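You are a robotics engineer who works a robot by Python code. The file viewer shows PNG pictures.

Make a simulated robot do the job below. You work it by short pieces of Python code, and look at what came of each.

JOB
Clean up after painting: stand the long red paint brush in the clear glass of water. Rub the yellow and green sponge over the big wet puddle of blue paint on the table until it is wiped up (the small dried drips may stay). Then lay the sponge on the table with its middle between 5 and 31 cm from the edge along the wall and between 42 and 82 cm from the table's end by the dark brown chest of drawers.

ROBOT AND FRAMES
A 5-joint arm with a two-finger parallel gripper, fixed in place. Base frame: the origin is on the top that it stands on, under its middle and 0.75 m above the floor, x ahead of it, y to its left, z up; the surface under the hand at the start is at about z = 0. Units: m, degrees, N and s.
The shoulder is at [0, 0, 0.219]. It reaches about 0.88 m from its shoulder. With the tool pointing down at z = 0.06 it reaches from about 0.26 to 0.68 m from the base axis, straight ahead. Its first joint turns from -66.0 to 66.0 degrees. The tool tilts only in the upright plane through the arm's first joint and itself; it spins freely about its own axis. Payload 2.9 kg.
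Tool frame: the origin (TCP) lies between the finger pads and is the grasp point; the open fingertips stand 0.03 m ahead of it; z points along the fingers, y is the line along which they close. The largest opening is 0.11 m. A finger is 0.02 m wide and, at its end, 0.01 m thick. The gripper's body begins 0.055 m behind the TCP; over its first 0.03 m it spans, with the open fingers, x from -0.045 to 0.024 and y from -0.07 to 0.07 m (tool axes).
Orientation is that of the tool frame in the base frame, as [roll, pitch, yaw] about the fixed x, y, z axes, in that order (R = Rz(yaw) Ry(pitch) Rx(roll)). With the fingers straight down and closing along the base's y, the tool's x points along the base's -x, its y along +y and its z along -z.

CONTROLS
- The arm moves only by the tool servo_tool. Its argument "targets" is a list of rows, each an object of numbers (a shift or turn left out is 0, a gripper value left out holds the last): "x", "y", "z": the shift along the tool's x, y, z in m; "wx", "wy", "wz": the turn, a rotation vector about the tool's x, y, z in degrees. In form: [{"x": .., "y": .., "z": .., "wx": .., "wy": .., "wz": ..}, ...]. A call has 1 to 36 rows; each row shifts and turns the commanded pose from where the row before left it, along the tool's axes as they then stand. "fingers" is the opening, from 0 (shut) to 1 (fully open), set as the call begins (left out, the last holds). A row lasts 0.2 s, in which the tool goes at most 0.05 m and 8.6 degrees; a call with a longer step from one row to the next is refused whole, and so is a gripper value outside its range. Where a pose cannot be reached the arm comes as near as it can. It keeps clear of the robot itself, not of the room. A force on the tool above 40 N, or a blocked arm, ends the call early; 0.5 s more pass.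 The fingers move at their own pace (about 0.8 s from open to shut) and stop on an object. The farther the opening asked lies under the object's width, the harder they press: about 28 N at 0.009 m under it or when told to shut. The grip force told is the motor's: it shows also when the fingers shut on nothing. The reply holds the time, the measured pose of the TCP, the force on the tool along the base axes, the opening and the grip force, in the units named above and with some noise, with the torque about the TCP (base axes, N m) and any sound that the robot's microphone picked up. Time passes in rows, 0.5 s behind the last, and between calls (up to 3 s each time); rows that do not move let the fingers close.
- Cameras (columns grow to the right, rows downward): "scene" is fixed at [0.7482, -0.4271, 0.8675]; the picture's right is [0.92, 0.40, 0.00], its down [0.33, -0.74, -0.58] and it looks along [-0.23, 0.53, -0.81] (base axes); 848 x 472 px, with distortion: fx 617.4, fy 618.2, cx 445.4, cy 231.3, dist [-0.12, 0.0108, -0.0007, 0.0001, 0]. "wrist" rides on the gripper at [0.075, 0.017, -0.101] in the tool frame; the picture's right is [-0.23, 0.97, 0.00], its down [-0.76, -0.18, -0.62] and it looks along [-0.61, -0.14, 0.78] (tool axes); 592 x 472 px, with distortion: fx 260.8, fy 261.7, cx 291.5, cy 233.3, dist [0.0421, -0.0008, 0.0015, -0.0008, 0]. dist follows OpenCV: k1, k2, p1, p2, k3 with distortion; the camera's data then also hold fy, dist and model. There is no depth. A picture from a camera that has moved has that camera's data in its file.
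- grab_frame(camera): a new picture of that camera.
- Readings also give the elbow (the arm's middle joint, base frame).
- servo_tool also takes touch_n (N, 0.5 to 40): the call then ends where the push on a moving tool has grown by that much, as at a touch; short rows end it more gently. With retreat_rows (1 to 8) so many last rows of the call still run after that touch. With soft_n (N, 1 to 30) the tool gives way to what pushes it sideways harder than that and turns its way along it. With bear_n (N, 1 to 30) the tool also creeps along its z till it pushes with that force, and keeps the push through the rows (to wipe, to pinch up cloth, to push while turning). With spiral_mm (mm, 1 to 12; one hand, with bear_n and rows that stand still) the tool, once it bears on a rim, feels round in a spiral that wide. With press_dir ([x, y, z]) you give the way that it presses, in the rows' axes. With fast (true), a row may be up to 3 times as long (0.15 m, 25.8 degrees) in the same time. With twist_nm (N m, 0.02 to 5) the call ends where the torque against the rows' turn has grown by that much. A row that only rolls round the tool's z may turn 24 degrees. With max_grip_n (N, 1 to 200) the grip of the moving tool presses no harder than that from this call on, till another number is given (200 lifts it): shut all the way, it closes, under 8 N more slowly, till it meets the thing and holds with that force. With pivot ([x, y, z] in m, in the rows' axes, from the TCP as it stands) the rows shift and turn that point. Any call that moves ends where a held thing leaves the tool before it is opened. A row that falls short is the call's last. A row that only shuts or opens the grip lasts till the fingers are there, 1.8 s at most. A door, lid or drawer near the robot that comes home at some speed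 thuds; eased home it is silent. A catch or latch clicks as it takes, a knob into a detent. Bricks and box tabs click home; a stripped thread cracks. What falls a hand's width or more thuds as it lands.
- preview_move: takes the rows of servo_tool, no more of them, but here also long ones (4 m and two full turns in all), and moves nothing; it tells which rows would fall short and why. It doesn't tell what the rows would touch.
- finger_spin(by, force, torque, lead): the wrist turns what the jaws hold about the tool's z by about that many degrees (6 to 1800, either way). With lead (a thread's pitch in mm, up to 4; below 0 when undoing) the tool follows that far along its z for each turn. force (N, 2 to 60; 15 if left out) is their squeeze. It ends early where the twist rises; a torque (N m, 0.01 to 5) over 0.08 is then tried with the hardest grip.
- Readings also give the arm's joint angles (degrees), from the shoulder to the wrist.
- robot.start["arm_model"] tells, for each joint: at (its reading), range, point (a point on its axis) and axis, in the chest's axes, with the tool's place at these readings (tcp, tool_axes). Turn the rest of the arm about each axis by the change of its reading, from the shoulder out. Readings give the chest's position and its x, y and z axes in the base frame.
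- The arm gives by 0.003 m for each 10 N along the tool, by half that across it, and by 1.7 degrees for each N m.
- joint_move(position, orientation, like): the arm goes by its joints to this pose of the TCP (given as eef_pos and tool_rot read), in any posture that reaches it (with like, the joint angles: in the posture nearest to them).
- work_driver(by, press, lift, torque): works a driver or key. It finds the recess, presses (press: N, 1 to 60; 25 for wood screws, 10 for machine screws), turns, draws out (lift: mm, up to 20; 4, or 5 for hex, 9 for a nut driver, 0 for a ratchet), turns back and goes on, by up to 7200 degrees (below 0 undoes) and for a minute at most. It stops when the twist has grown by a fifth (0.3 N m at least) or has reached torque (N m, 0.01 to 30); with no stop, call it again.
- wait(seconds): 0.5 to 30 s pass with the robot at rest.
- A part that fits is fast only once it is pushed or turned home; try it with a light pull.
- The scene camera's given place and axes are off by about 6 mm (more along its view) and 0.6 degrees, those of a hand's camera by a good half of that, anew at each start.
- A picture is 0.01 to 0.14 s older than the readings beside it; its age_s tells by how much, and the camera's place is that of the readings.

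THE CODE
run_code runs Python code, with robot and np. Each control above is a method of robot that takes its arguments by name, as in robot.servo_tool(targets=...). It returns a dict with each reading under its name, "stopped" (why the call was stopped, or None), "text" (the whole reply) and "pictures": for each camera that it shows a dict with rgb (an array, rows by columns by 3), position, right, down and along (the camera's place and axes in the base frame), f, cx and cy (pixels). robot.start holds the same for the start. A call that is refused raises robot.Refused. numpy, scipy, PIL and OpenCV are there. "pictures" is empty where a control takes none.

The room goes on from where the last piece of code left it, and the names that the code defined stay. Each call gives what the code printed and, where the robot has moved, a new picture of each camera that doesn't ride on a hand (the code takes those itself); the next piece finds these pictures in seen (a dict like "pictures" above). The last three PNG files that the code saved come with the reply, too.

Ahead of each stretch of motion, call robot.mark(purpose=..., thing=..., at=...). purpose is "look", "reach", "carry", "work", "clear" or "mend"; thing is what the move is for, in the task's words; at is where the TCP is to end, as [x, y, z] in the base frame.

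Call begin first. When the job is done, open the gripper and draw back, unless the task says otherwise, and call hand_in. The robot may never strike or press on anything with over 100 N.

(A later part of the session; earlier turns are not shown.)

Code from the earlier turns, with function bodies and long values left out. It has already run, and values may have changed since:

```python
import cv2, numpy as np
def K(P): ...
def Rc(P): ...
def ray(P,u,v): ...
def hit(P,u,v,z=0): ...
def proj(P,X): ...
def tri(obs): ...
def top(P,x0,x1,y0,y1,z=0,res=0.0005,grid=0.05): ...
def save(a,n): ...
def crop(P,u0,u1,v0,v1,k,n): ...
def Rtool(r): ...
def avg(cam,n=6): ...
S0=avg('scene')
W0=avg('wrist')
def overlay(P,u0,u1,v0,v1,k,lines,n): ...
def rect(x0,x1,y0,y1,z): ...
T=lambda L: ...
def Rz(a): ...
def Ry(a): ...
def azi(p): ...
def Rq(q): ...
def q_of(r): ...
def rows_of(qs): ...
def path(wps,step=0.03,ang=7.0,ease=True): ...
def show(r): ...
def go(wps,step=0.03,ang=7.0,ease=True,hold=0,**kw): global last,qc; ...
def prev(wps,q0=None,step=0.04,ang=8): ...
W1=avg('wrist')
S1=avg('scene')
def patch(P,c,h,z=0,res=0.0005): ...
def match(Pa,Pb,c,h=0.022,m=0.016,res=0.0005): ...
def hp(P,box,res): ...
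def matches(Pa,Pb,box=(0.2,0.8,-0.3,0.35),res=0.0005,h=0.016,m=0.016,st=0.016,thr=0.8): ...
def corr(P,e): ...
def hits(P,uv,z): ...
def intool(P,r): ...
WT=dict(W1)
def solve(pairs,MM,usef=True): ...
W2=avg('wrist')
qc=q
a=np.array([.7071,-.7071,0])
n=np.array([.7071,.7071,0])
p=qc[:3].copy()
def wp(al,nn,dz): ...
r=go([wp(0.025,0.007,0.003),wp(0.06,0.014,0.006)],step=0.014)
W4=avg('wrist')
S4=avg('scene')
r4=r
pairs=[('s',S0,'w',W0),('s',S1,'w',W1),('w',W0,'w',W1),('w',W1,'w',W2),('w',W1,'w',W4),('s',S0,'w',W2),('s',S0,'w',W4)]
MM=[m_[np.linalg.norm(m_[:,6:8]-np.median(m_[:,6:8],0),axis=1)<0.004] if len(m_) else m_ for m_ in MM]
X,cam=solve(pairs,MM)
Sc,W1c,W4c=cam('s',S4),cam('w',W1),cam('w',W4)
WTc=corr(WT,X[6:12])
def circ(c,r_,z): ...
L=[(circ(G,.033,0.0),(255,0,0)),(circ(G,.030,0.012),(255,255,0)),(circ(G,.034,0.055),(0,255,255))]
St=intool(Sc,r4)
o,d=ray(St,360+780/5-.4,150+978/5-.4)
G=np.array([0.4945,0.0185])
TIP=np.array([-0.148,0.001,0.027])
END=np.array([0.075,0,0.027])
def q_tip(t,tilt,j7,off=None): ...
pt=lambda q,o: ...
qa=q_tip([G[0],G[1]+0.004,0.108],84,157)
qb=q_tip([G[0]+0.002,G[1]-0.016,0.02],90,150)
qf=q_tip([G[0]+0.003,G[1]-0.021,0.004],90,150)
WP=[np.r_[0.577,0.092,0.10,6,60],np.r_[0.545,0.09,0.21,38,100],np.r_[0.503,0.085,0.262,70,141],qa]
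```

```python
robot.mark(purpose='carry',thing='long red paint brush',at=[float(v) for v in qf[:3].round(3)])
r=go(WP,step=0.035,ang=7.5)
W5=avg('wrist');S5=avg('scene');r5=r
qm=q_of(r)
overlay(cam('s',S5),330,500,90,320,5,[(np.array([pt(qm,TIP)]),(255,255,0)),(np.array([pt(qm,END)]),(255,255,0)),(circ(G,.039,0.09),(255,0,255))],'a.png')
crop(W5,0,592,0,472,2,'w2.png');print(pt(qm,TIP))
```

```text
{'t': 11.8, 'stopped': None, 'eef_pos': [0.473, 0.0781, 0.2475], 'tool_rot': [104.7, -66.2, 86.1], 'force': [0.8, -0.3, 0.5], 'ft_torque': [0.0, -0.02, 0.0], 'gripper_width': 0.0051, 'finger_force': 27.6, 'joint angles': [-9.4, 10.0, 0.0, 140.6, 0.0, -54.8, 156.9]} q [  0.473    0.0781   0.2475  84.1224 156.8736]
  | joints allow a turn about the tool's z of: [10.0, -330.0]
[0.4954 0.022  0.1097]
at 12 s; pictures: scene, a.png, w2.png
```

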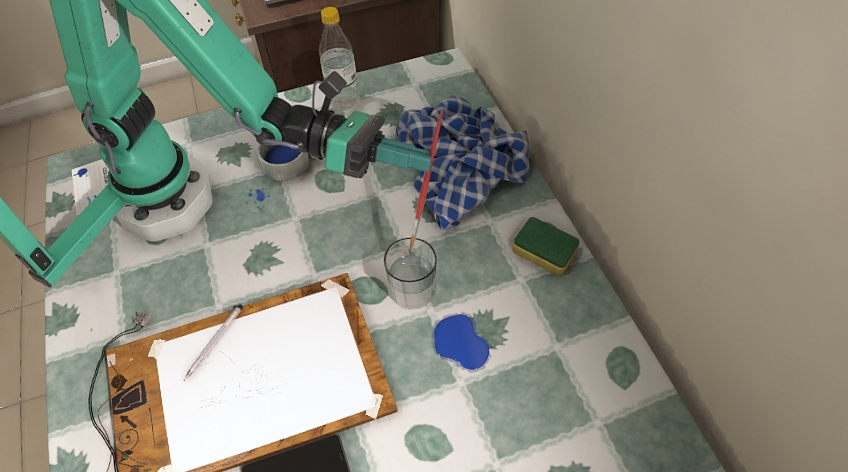

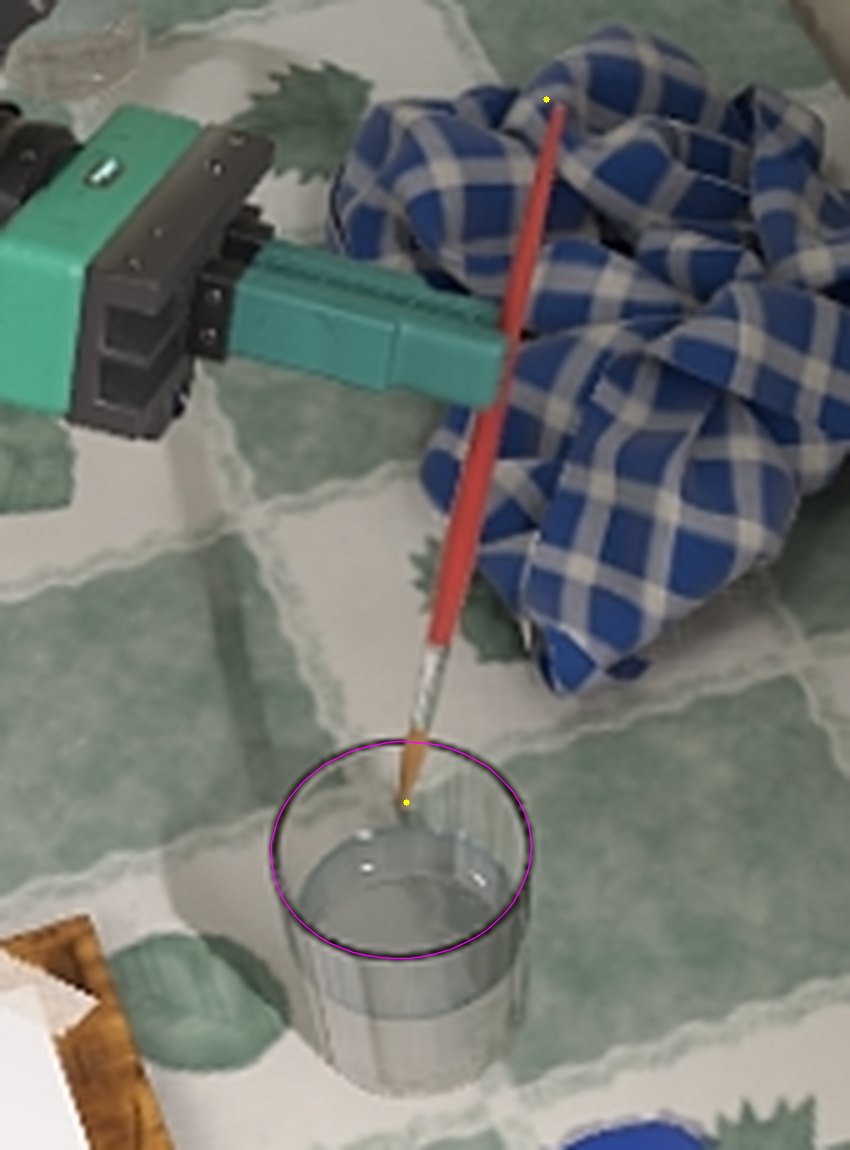

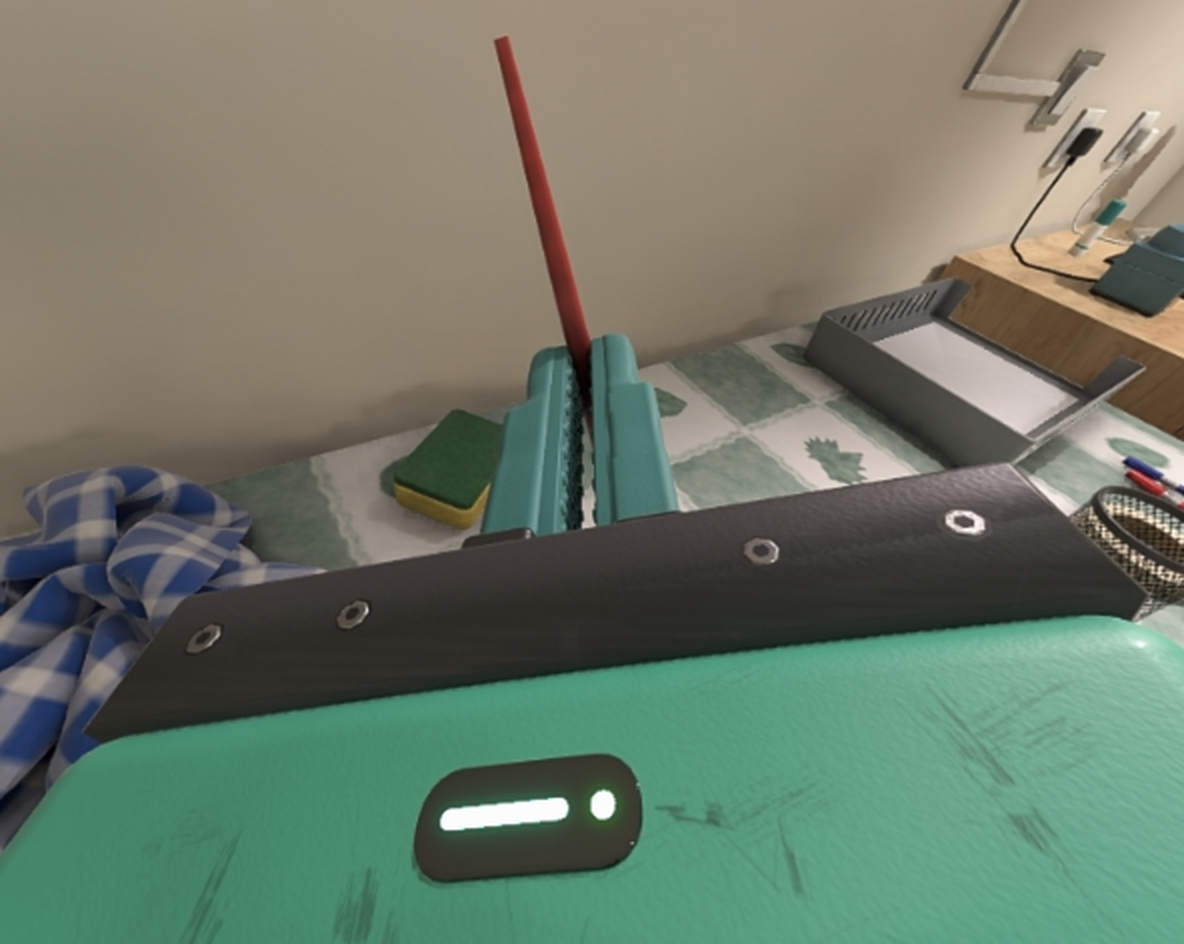

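```python
qb=q_tip([G[0]+0.002,G[1]-0.010,0.05],88,152.5)
qf=q_tip([G[0]+0.004,G[1]-0.022,0.0095],91,149)
for q in path([qc,qb,qf],0.016):
    t_,e_=pt(q,TIP),pt(q,END);x=t_+(e_-t_)*(0.09-t_[2])/(e_[2]-t_[2]);print(t_,round(np.hypot(*(x[:2]-G)),4))
prev([qb,qf])
r=go([qb,qf],step=0.016)
W6=avg('wrist');S6=avg('scene');r6=r
qm=q_of(r)
overlay(cam('s',S6),330,500,130,330,5,[(np.array([pt(qm,TIP)]),(255,255,0)),(np.array([pt(qm,END)]),(255,255,0)),(circ(G,.039,0.09),(255,0,255))],'a.png')
crop(W6,0,592,0,472,2,'w2.png');print(pt(qm,TIP))
```

```text
[0.4945 0.0225 0.108 ] 0.004
[0.4947 0.0208 0.1   ] 0.0023
[0.4951 0.0175 0.0857] 0.0012
[0.4956 0.014  0.0714] 0.0048
[0.4962 0.0104 0.0573] 0.0088
[0.4968 0.0067 0.0433] 0.0132
[0.4975 0.0027 0.0294] 0.0182
[ 0.4982 -0.0016  0.0156] 0.0238
[ 0.4985 -0.0035  0.0095] 0.0265
3 every row is in reach
{'t': 13.9, 'stopped': None, 'eef_pos': [0.4583, 0.0696, 0.1394], 'tool_rot': [86.6, -58.9, 101.6], 'force': [-1.1, 3.8, 7.2], 'ft_torque': [-0.08, -0.17, 0.04], 'gripper_width': 0.0051, 'finger_force': 28.6, 'joint angles': [-8.7, 37.1, 0.0, 141.9, 0.0, -90.8, 148.9]} q [  0.4583   0.0696   0.1394  91.7555 148.9462]
  | joints allow a turn about the tool's z of: [20.0, -320.0]
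[ 0.5004 -0.0021  0.014 ]
at 14 s; pictures: scene, a.png, w2.png
```

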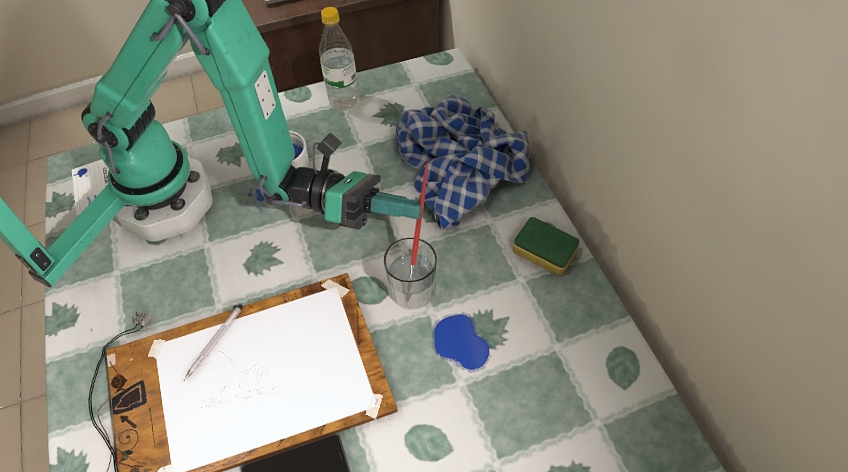

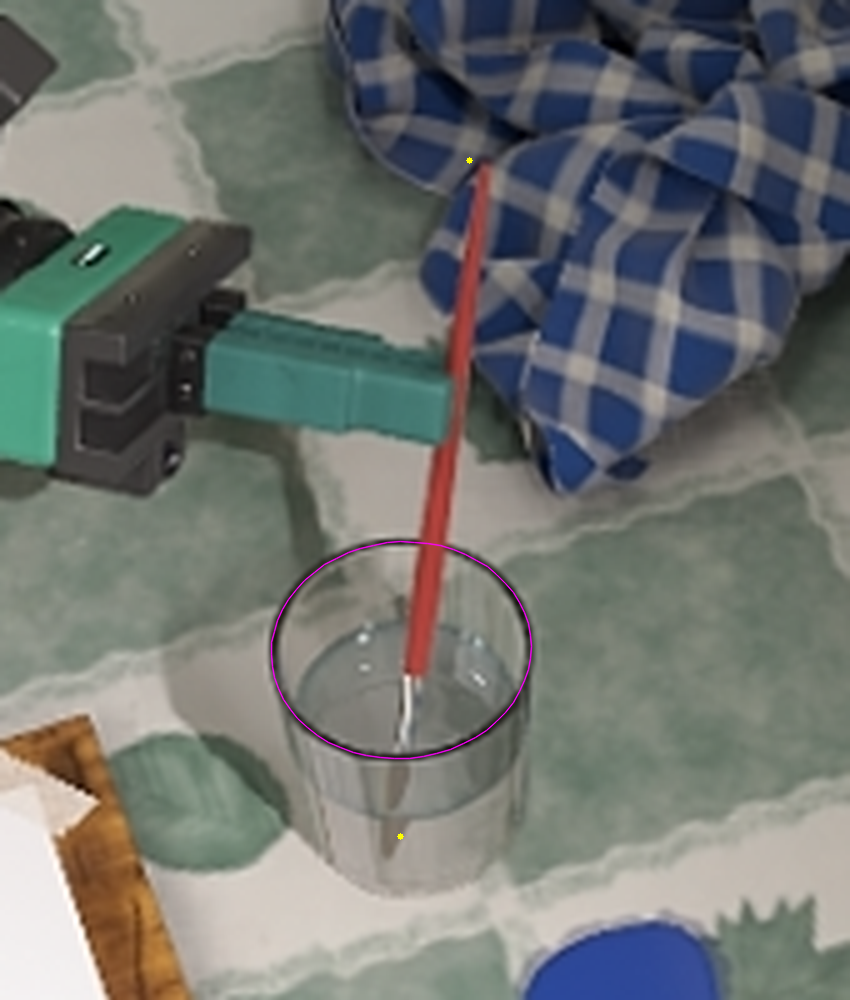

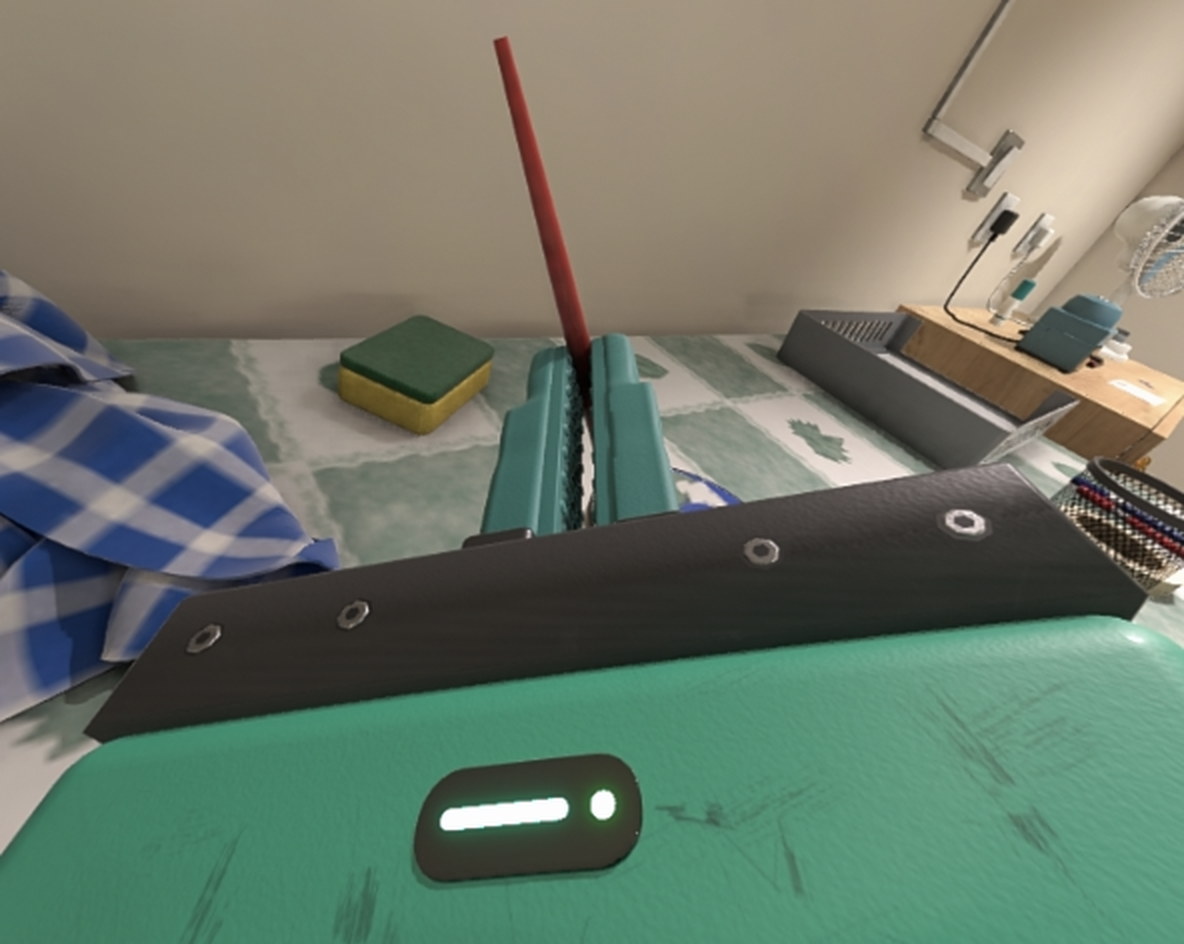

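```python
robot.mark(purpose='clear',thing='long red paint brush',at=[0.44,0.07,0.17])
q=qc.copy();q[:3]+=[-0.0005,0.0015,0.003]
r=robot.servo_tool(targets=rows_of([qc,q])+[{'x':0.0}]*2,fingers=0.36);qc=q;last=r;show(r)
W7=avg('wrist');S7=avg('scene');r7=r
overlay(cam('s',S7),330,500,130,330,5,[(circ(G,.039,0.09),(255,0,255))],'a.png')
crop(W7,0,592,0,472,2,'w2.png')
W6c=corr(W6,X[6:12]);W5c=corr(W5,X[6:12])
save(np.vstack([np.hstack([top(P,0.6,0.74,0.12,0.24,z=0.032,res=0.00025,grid=0.02) for P in Ps]) for Ps in((Sc,W1c),(W6c,W4c))]),'b.png')
```

```text
{'t': 14.6, 'stopped': None, 'eef_pos': [0.4596, 0.0688, 0.1377], 'tool_rot': [87.6, -59.0, 100.8], 'force': [0.5, -0.3, 0.8], 'ft_torque': [-0.01, 0.02, 0.0], 'gripper_width': 0.0394, 'finger_force': 0.1, 'joint angles': [-8.7, 36.9, 0.0, 142.0, 0.0, -90.2, 149.1]} q [  0.4596   0.0688   0.1377  91.2358 149.0273]
  | mean force: [0.05, 0.35, 0.18]
  | joints allow a turn about the tool's z of: [20.0, -320.0]
at 15 s; pictures: scene, a.png, w2.png, b.png
```

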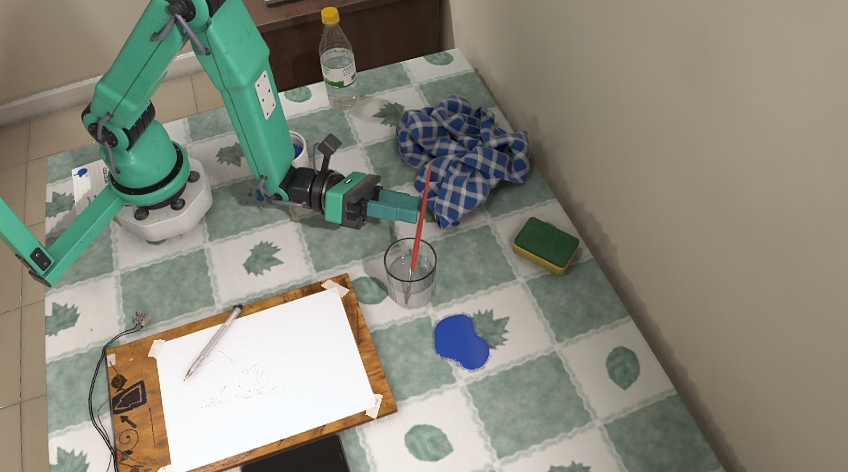

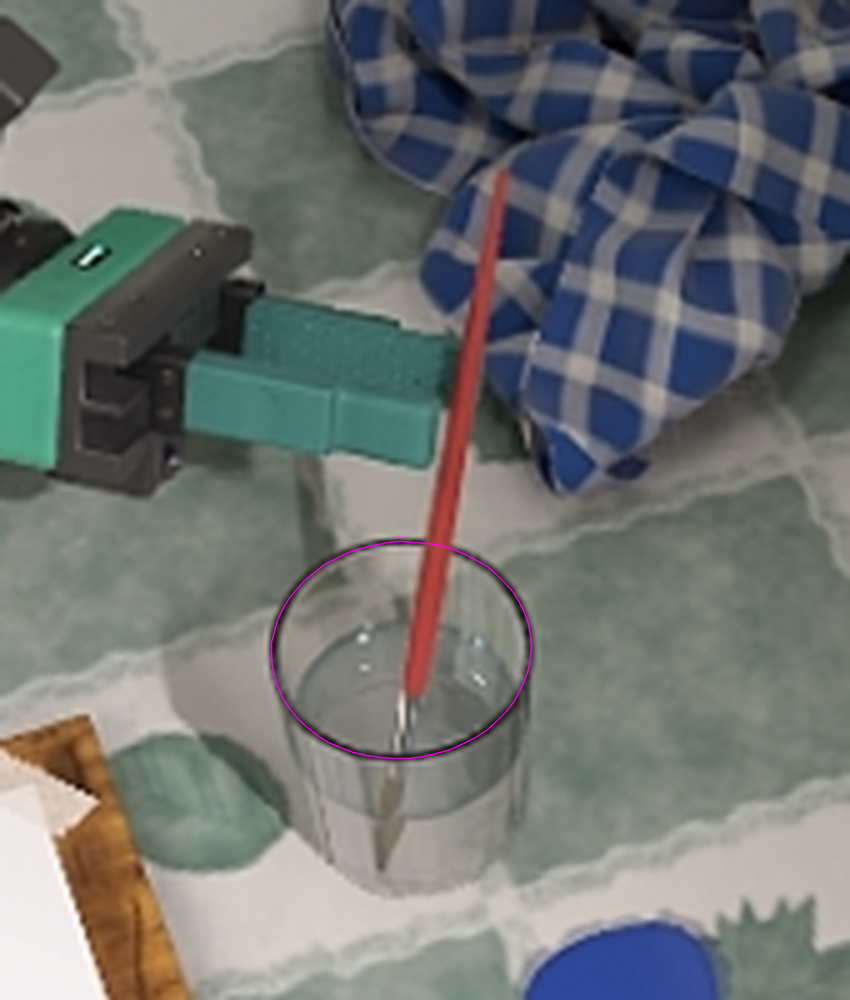

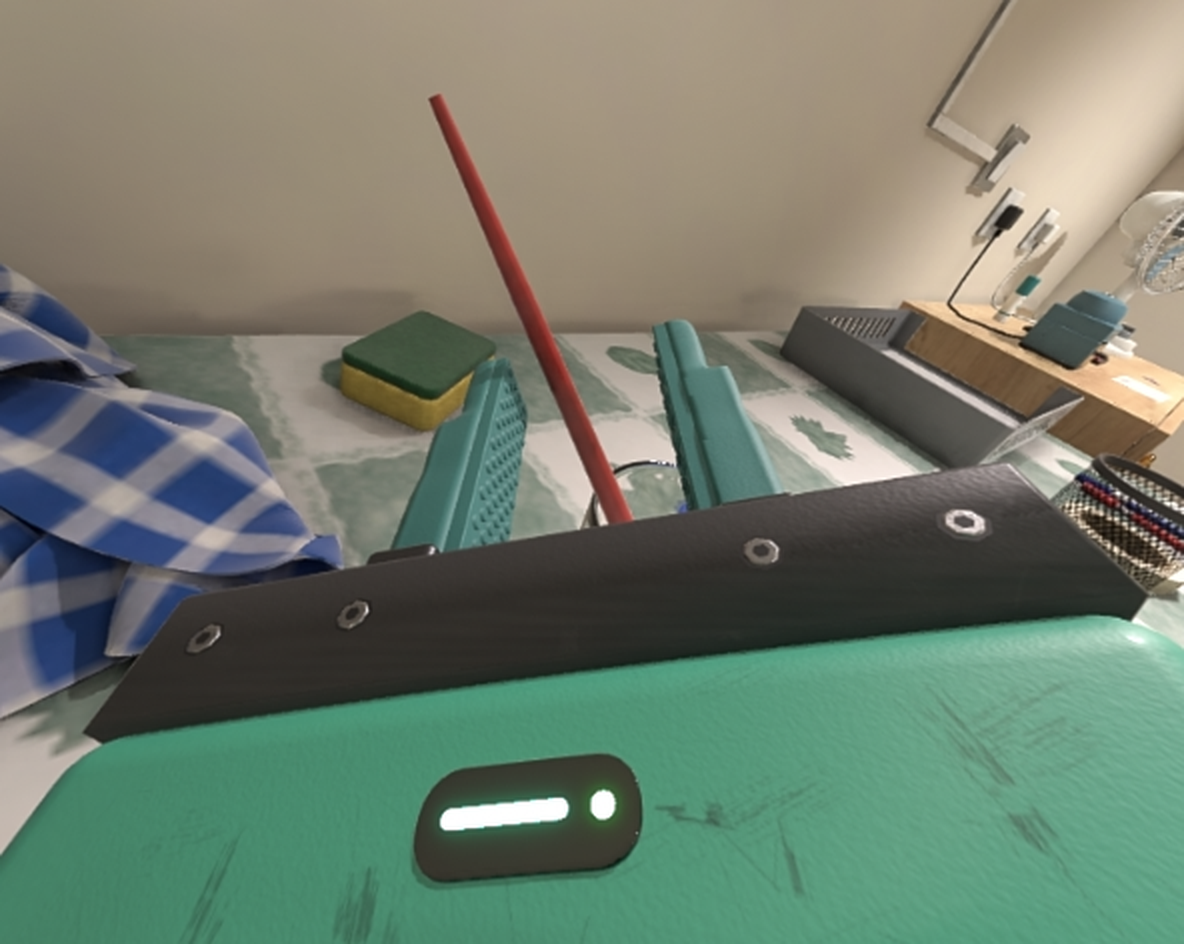

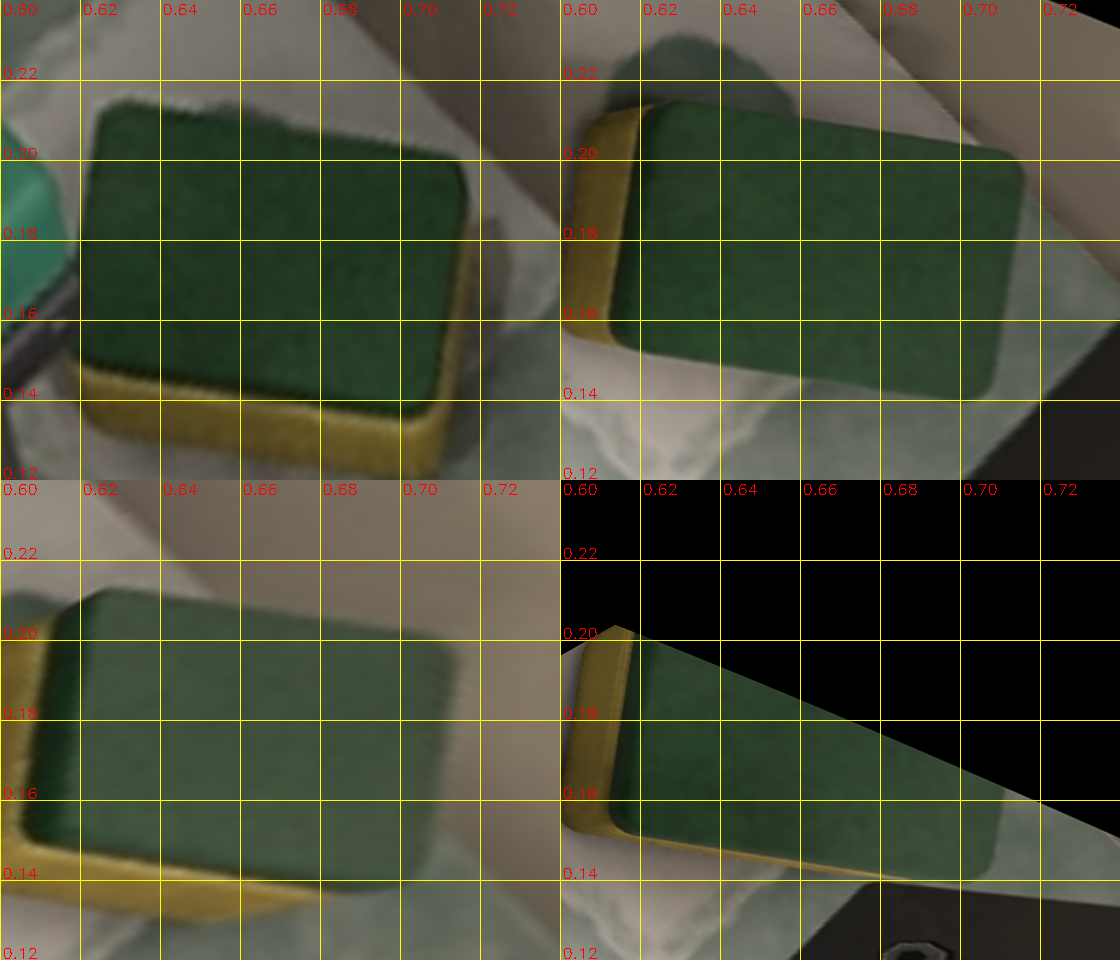

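```python
W7c=corr(W7,X[6:12]);S7c=cam('s',S7)
BE,e=tri([(W7c,217.5,48.5),(S7c,330+503/5-.4,130+172/5-.4)]);print('brush end',BE,e)
# table edges
E1=hits(Sc,[(459,49),(475,74),(560,204),(600,268),(660,362),(724,470)],0);print(E1)
E1b=hits(W1c,[(590,14),(565,85),(545,135)],0);print(E1b)
E2=hits(Sc,[(457,48),(400,61.5),(365,70),(300,86),(180,119),(60,153)],0);print(E2)
def line(E):
    c=E[:,:2].mean(0);d=np.linalg.svd(E[:,:2]-c)[2][0];n=np.array([-d[1],d[0]]);n*=np.sign(n@c);return n,n@c
nw,dw=line(E1);ne,de=line(E2);print(nw,dw,ne,de,E1[:,:2]@nw-dw,E1b[:,:2]@nw-dw)
SP=np.array([0.6665,0.177]);print('sponge from wall',dw-SP@nw,'from end',de-SP@ne)
u_=(BE[:2]-G)/np.linalg.norm(BE[:2]-G);BT=np.r_[G-0.028*u_,0.011]
BR=np.linspace(BT,BE,40);GL=np.vstack([circ(G,0.035+0.005*z/0.09,z) for z in np.linspace(0,0.09,10)])
def boxes(wd): return {'f+':(-.011,.011,wd/2,wd/2+.018,-.055,.03),'f-':(-.011,.011,-wd/2-.018,-wd/2,-.055,.03),'body':(-.025,.025,-.056,.056,-.115,-.055),'box':(-.045,0,-.02,.02,-.11,-.06),'wrist':(-.042,.042,-.042,.042,-.245,-.115),'cam':(.055,.115,-.005,.045,-.145,-.085),'stalk':(.03,.08,0,.03,-.135,-.105)}
def clear(q,wd,extra={}):
    R=Rq(q);out={}
    B=dict(boxes(wd),**extra)
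    for nm,Pn in(('brush',BR),('glass',GL)):
        L=(Pn-q[:3])@R;best=(9,'')
        for k,b in B.items():
            d=np.linalg.norm(np.maximum(0,np.maximum(np.array(b[0::2])-L,L-np.array(b[1::2]))),axis=1).min()
            best=min(best,(round(float(d),3),k))
        out[nm]=best
    best=(9,'')
    for k,b in B.items():
        C=np.array([[x,y,z] for x in b[:2] for y in b[2:4] for z in b[4:]])@R.T+q[:3]
        best=min(best,(round(float(dw-(C[:,:2]@nw).max()),3),k))
    out['wall']=best;return out
sa=np.array([np.cos(np.radians(-9.2)),np.sin(np.radians(-9.2))])
c_=SP-0.003*sa
qg=q_tip(np.r_[c_,0.020],6,azi(c_)+9.2,np.array([0,0,0.02]));print(qg)
qp=qg.copy();qp[:3]-=Rq(qg)[:,2]*0.06
WP=[np.r_[0.442,0.066,0.165,84,145],np.r_[0.462,0.066,0.232,60,113],np.r_[0.56,0.11,0.235,27,58],np.r_[0.638,0.163,0.16,9,27],qp]
for q in path([qc]+WP,0.038,7.8): print(q,clear(q,0.086))
print(clear(qg,0.086))
prev(WP+[qg])
```

```text
brush end [0.4826 0.1229 0.1906] [0.0002, 0.0002]
[[ 0.3218  0.6213  0.    ]
 [ 0.3868  0.5556  0.    ]
 [ 0.6605  0.2862  0.    ]
 [ 0.7636  0.1823  0.    ]
 [ 0.8956  0.0536  0.    ]
 [ 1.0196 -0.0739  0.    ]]
[[0.6518 0.2903 0.    ]
 [0.6837 0.2626 0.    ]
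 [0.7111 0.2358 0.    ]]
[[ 0.3163  0.6228  0.    ]
 [ 0.2206  0.5287 -0.    ]
 [ 0.1638  0.4727  0.    ]
 [ 0.0611  0.3722  0.    ]
 [-0.1174  0.1888  0.    ]
 [-0.2935  0.0124  0.    ]]
[0.7046 0.7096] 0.6675653940343452 [-0.7082  0.706 ] 0.2171624410028678 [ 0.     -0.0008  0.0009 -0.0002  0.0015 -0.0015] [-0.0024  0.0005  0.0008]
sponge from wall 0.07233922636878087 from end 0.5642154673168827
[ 0.6615  0.1769  0.0399  6.     24.1746]
[  0.4577   0.0699   0.1384  91.     149.    ] {'brush': (0.034, 'f-'), 'glass': (0.051, 'f-'), 'wall': (0.237, 'f-')}
[  0.4474   0.0674   0.153   87.2814 147.1151] {'brush': (0.029, 'f-'), 'glass': (0.055, 'f-'), 'wall': (0.247, 'f-')}
[  0.4423   0.066    0.1743  81.2198 142.5968] {'brush': (0.026, 'f-'), 'glass': (0.064, 'f-'), 'wall': (0.256, 'f-')}
[  0.4444   0.066    0.1925  76.0916 137.0114] {'brush': (0.022, 'f-'), 'glass': (0.072, 'f-'), 'wall': (0.26, 'f-')}
[  0.4479   0.066    0.2083  71.5659 130.912 ] {'brush': (0.022, 'f-'), 'glass': (0.077, 'f-'), 'wall': (0.263, 'f-')}
[  0.4524   0.066    0.2209  67.3891 124.5556] {'brush': (0.023, 'f-'), 'glass': (0.08, 'f-'), 'wall': (0.267, 'f-')}
[  0.4576   0.066    0.2293  63.3282 118.1145] {'brush': (0.025, 'f-'), 'glass': (0.082, 'f-'), 'wall': (0.267, 'f+')}
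[  0.4632   0.066    0.2321  59.1549 111.7407] {'brush': (0.027, 'f-'), 'glass': (0.081, 'f-'), 'wall': (0.256, 'f+')}
[  0.4702   0.0673   0.2328  55.0191 105.4048] {'brush': (0.027, 'f-'), 'glass': (0.079, 'f-'), 'wall': (0.244, 'f+')}
[ 0.4791  0.0702  0.2334 51.0438 99.0634] {'brush': (0.025, 'f-'), 'glass': (0.078, 'f-'), 'wall': (0.23, 'f+')}
[ 0.4894  0.0744  0.2339 47.201  92.7303] {'brush': (0.023, 'f-'), 'glass': (0.079, 'f-'), 'wall': (0.214, 'f+')}
[ 0.5009  0.0796  0.2342 43.4614 86.4119] {'brush': (0.022, 'f-'), 'glass': (0.081, 'f-'), 'wall': (0.198, 'f+')}
[ 0.5133  0.0856  0.2345 39.7948 80.1103] {'brush': (0.022, 'f-'), 'glass': (0.084, 'f-'), 'wall': (0.181, 'f+')}
[ 0.5262  0.0922  0.2348 36.1716 73.8252] {'brush': (0.027, 'f-'), 'glass': (0.087, 'f-'), 'wall': (0.164, 'f+')}
[ 0.5395  0.0991  0.2349 32.5618 67.5558] {'brush': (0.035, 'f-'), 'glass': (0.09, 'f-'), 'wall': (0.149, 'f+')}
[ 0.553   0.1062  0.235  28.9356 61.3018] {'brush': (0.045, 'f-'), 'glass': (0.094, 'f-'), 'wall': (0.134, 'f+')}
[ 0.5663  0.1135  0.2341 25.3039 55.0602] {'brush': (0.057, 'f-'), 'glass': (0.099, 'f-'), 'wall': (0.12, 'f+')}
[ 0.5798  0.122   0.228  21.8456 48.818 ] {'brush': (0.069, 'f-'), 'glass': (0.101, 'f-'), 'wall': (0.104, 'f+')}
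[ 0.5939  0.1316  0.2173 18.4676 42.6011] {'brush': (0.081, 'f-'), 'glass': (0.102, 'f-'), 'wall': (0.088, 'f+')}
[ 0.6088  0.1421  0.2022 15.071  36.4428] {'brush': (0.088, 'cam'), 'glass': (0.104, 'f-'), 'wall': (0.072, 'f+')}
[ 0.6253  0.154   0.1809 11.5095 30.4305] {'brush': (0.079, 'cam'), 'glass': (0.11, 'f-'), 'wall': (0.054, 'f+')}
[ 0.6421  0.1659  0.1505  8.237  26.1763] {'brush': (0.074, 'cam'), 'glass': (0.121, 'f-'), 'wall': (0.037, 'f+')}
[ 0.6519  0.1728  0.1156  6.5478 24.5036] {'brush': (0.077, 'cam'), 'glass': (0.129, 'f-'), 'wall': (0.027, 'f+')}
[ 0.6555  0.1753  0.0996  6.     24.1746] {'brush': (0.08, 'cam'), 'glass': (0.132, 'f-'), 'wall': (0.023, 'f+')}
{'brush': (0.083, 'cam'), 'glass': (0.126, 'body'), 'wall': (0.017, 'f+')}
23 every row is in reach
at 15 s; pictures: scene
```

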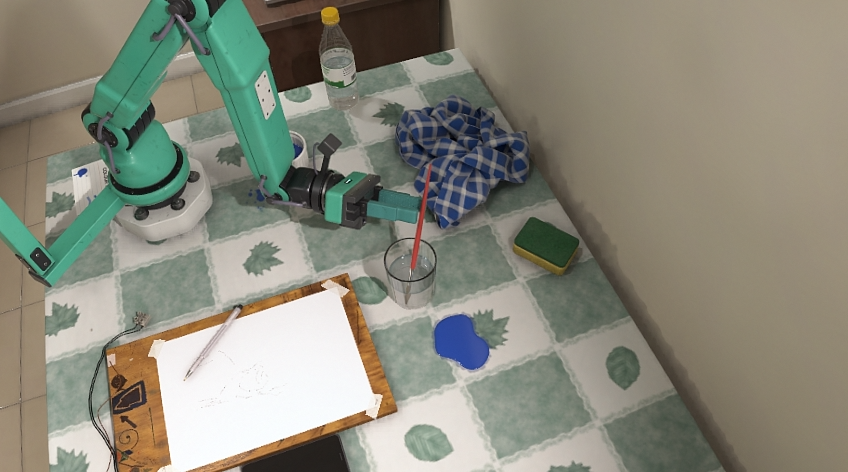

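```python
WP=[np.r_[0.442,0.063,0.165,84,145],np.r_[0.462,0.058,0.238,60,113],np.r_[0.56,0.104,0.24,27,58],np.r_[0.638,0.163,0.16,9,27],qp]
print(min(clear(q,0.086)['brush'] for q in path([qc]+WP,0.01,2)))
robot.mark(purpose='reach',thing='yellow and green sponge',at=[float(v) for v in qg[:3].round(3)])
r=go(WP,step=0.038,ang=7.9,fingers=0.78)
W8=avg('wrist');S8=avg('scene');r8=r;W8c=corr(W8,X[6:12])
crop(W8,0,592,0,472,2,'w2.png');crop(S8,360,640,90,330,4,'s2.png')
save(top(W8c,0.6,0.74,0.12,0.24,z=0.0315,res=0.0002,grid=0.02),'b.png')
```

```text
(0.022, 'f-')
{'t': 19.8, 'stopped': None, 'eef_pos': [0.6567, 0.1751, 0.0988], 'tool_rot': [177.6, 5.4, 170.8], 'force': [0.8, 0.3, 0.4], 'ft_torque': [0.01, -0.03, 0.01], 'gripper_width': 0.0856, 'finger_force': 0.1, 'joint angles': [-14.9, 64.3, 0.0, 37.4, 0.0, 72.4, 24.0]} q [ 0.6567  0.1751  0.0988  5.9079 24.0159]
  | joints allow a turn about the tool's z of: [140.0, -190.0]
at 20 s; pictures: scene, w2.png, s2.png, b.png
```

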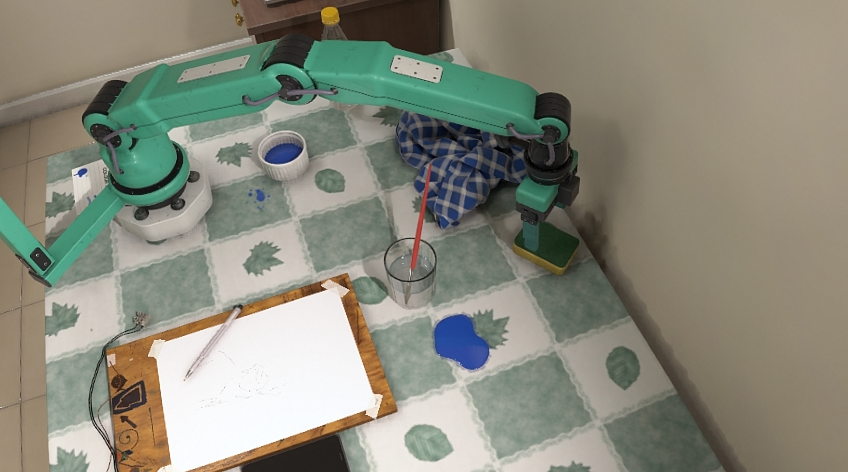

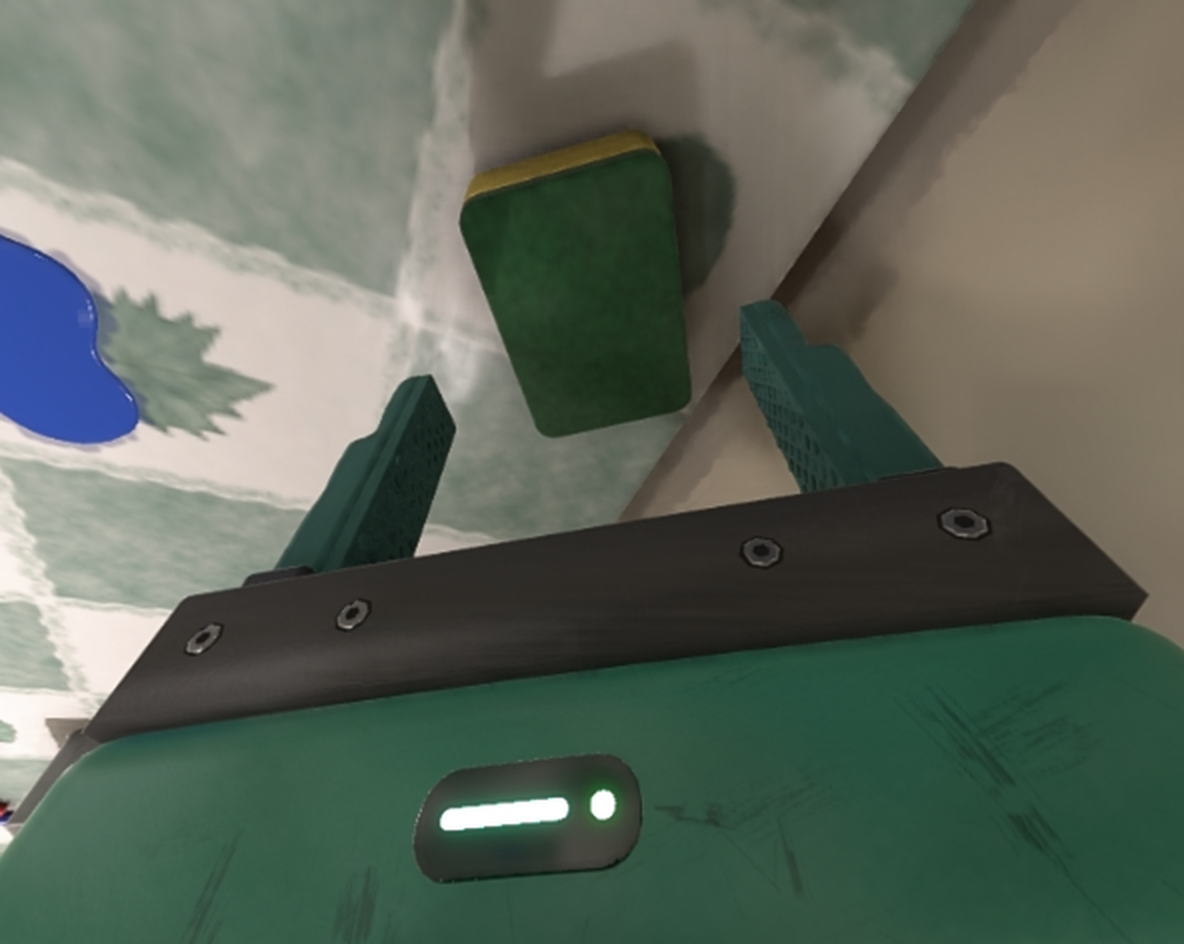

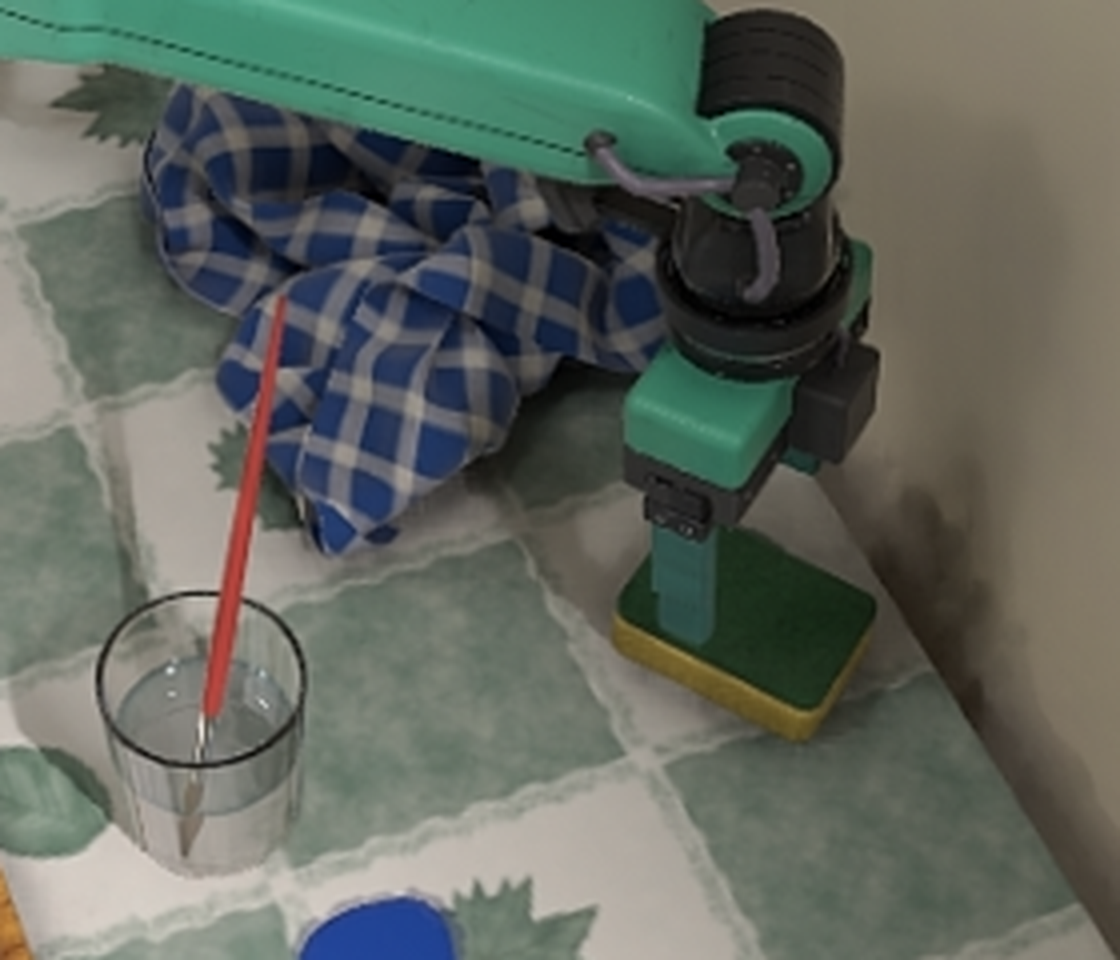

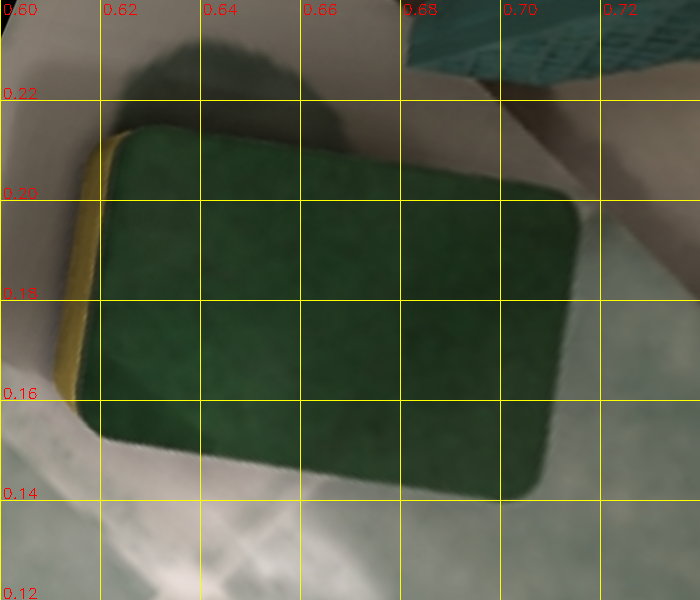

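```python
c_=SP-0.002*sa
qg=q_tip(np.r_[c_,0.021],5,azi(c_)+9.2,np.array([0,0,0.02]));print(qg,clear(qg,0.086));prev([qg])
r=go([qg],step=0.018)
if r['stopped'] is None and np.linalg.norm(r['force'])<3:
    r=robot.servo_tool(targets=[{'x':0.0}],fingers=0.49);last=r;show(r)
W9=avg('wrist');S9=avg('scene');r9=r;W9c=corr(W9,X[6:12])
crop(W9,0,592,0,472,2,'w2.png');crop(S9,360,640,90,330,4,'s2.png')
save(top(cam('s',S9),0.44,0.72,-0.16,0.1,z=0.0005,res=0.0003,grid=0.02),'b.png')
```

```text
[ 0.6628  0.1769  0.0409  5.     24.1405] {'brush': (0.085, 'cam'), 'glass': (0.128, 'body'), 'wall': (0.017, 'f+')}
2 every row is in reach
{'t': 21.1, 'stopped': None, 'eef_pos': [0.6635, 0.1768, 0.0414], 'tool_rot': [178.0, 4.5, 170.9], 'force': [-0.4, -0.6, 0.1], 'ft_torque': [-0.03, 0.01, -0.01], 'gripper_width': 0.0856, 'finger_force': 0.1, 'joint angles': [-14.9, 72.1, 0.0, 31.9, 0.0, 71.1, 24.0]} q [ 0.6635  0.1768  0.0414  4.9236 23.942 ]
  | joints allow a turn about the tool's z of: [140.0, -190.0]
{'t': 21.9, 'stopped': None, 'eef_pos': [0.6637, 0.1768, 0.0416], 'tool_rot': [178.0, 4.5, 170.9], 'force': [1.1, 0.4, 0.9], 'ft_torque': [0.03, 0.02, 0.03], 'gripper_width': 0.055, 'finger_force': 3.9, 'joint angles': [-14.9, 72.1, 0.0, 31.9, 0.0, 71.1, 24.0]} q [ 0.6637  0.1768  0.0416  4.9236 23.9377]
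  | mean force: [0.45, 0.7, 0.25]
  | joints allow a turn about the tool's z of: [140.0, -190.0]
at 22 s; pictures: scene, w2.png, s2.png, b.png
```

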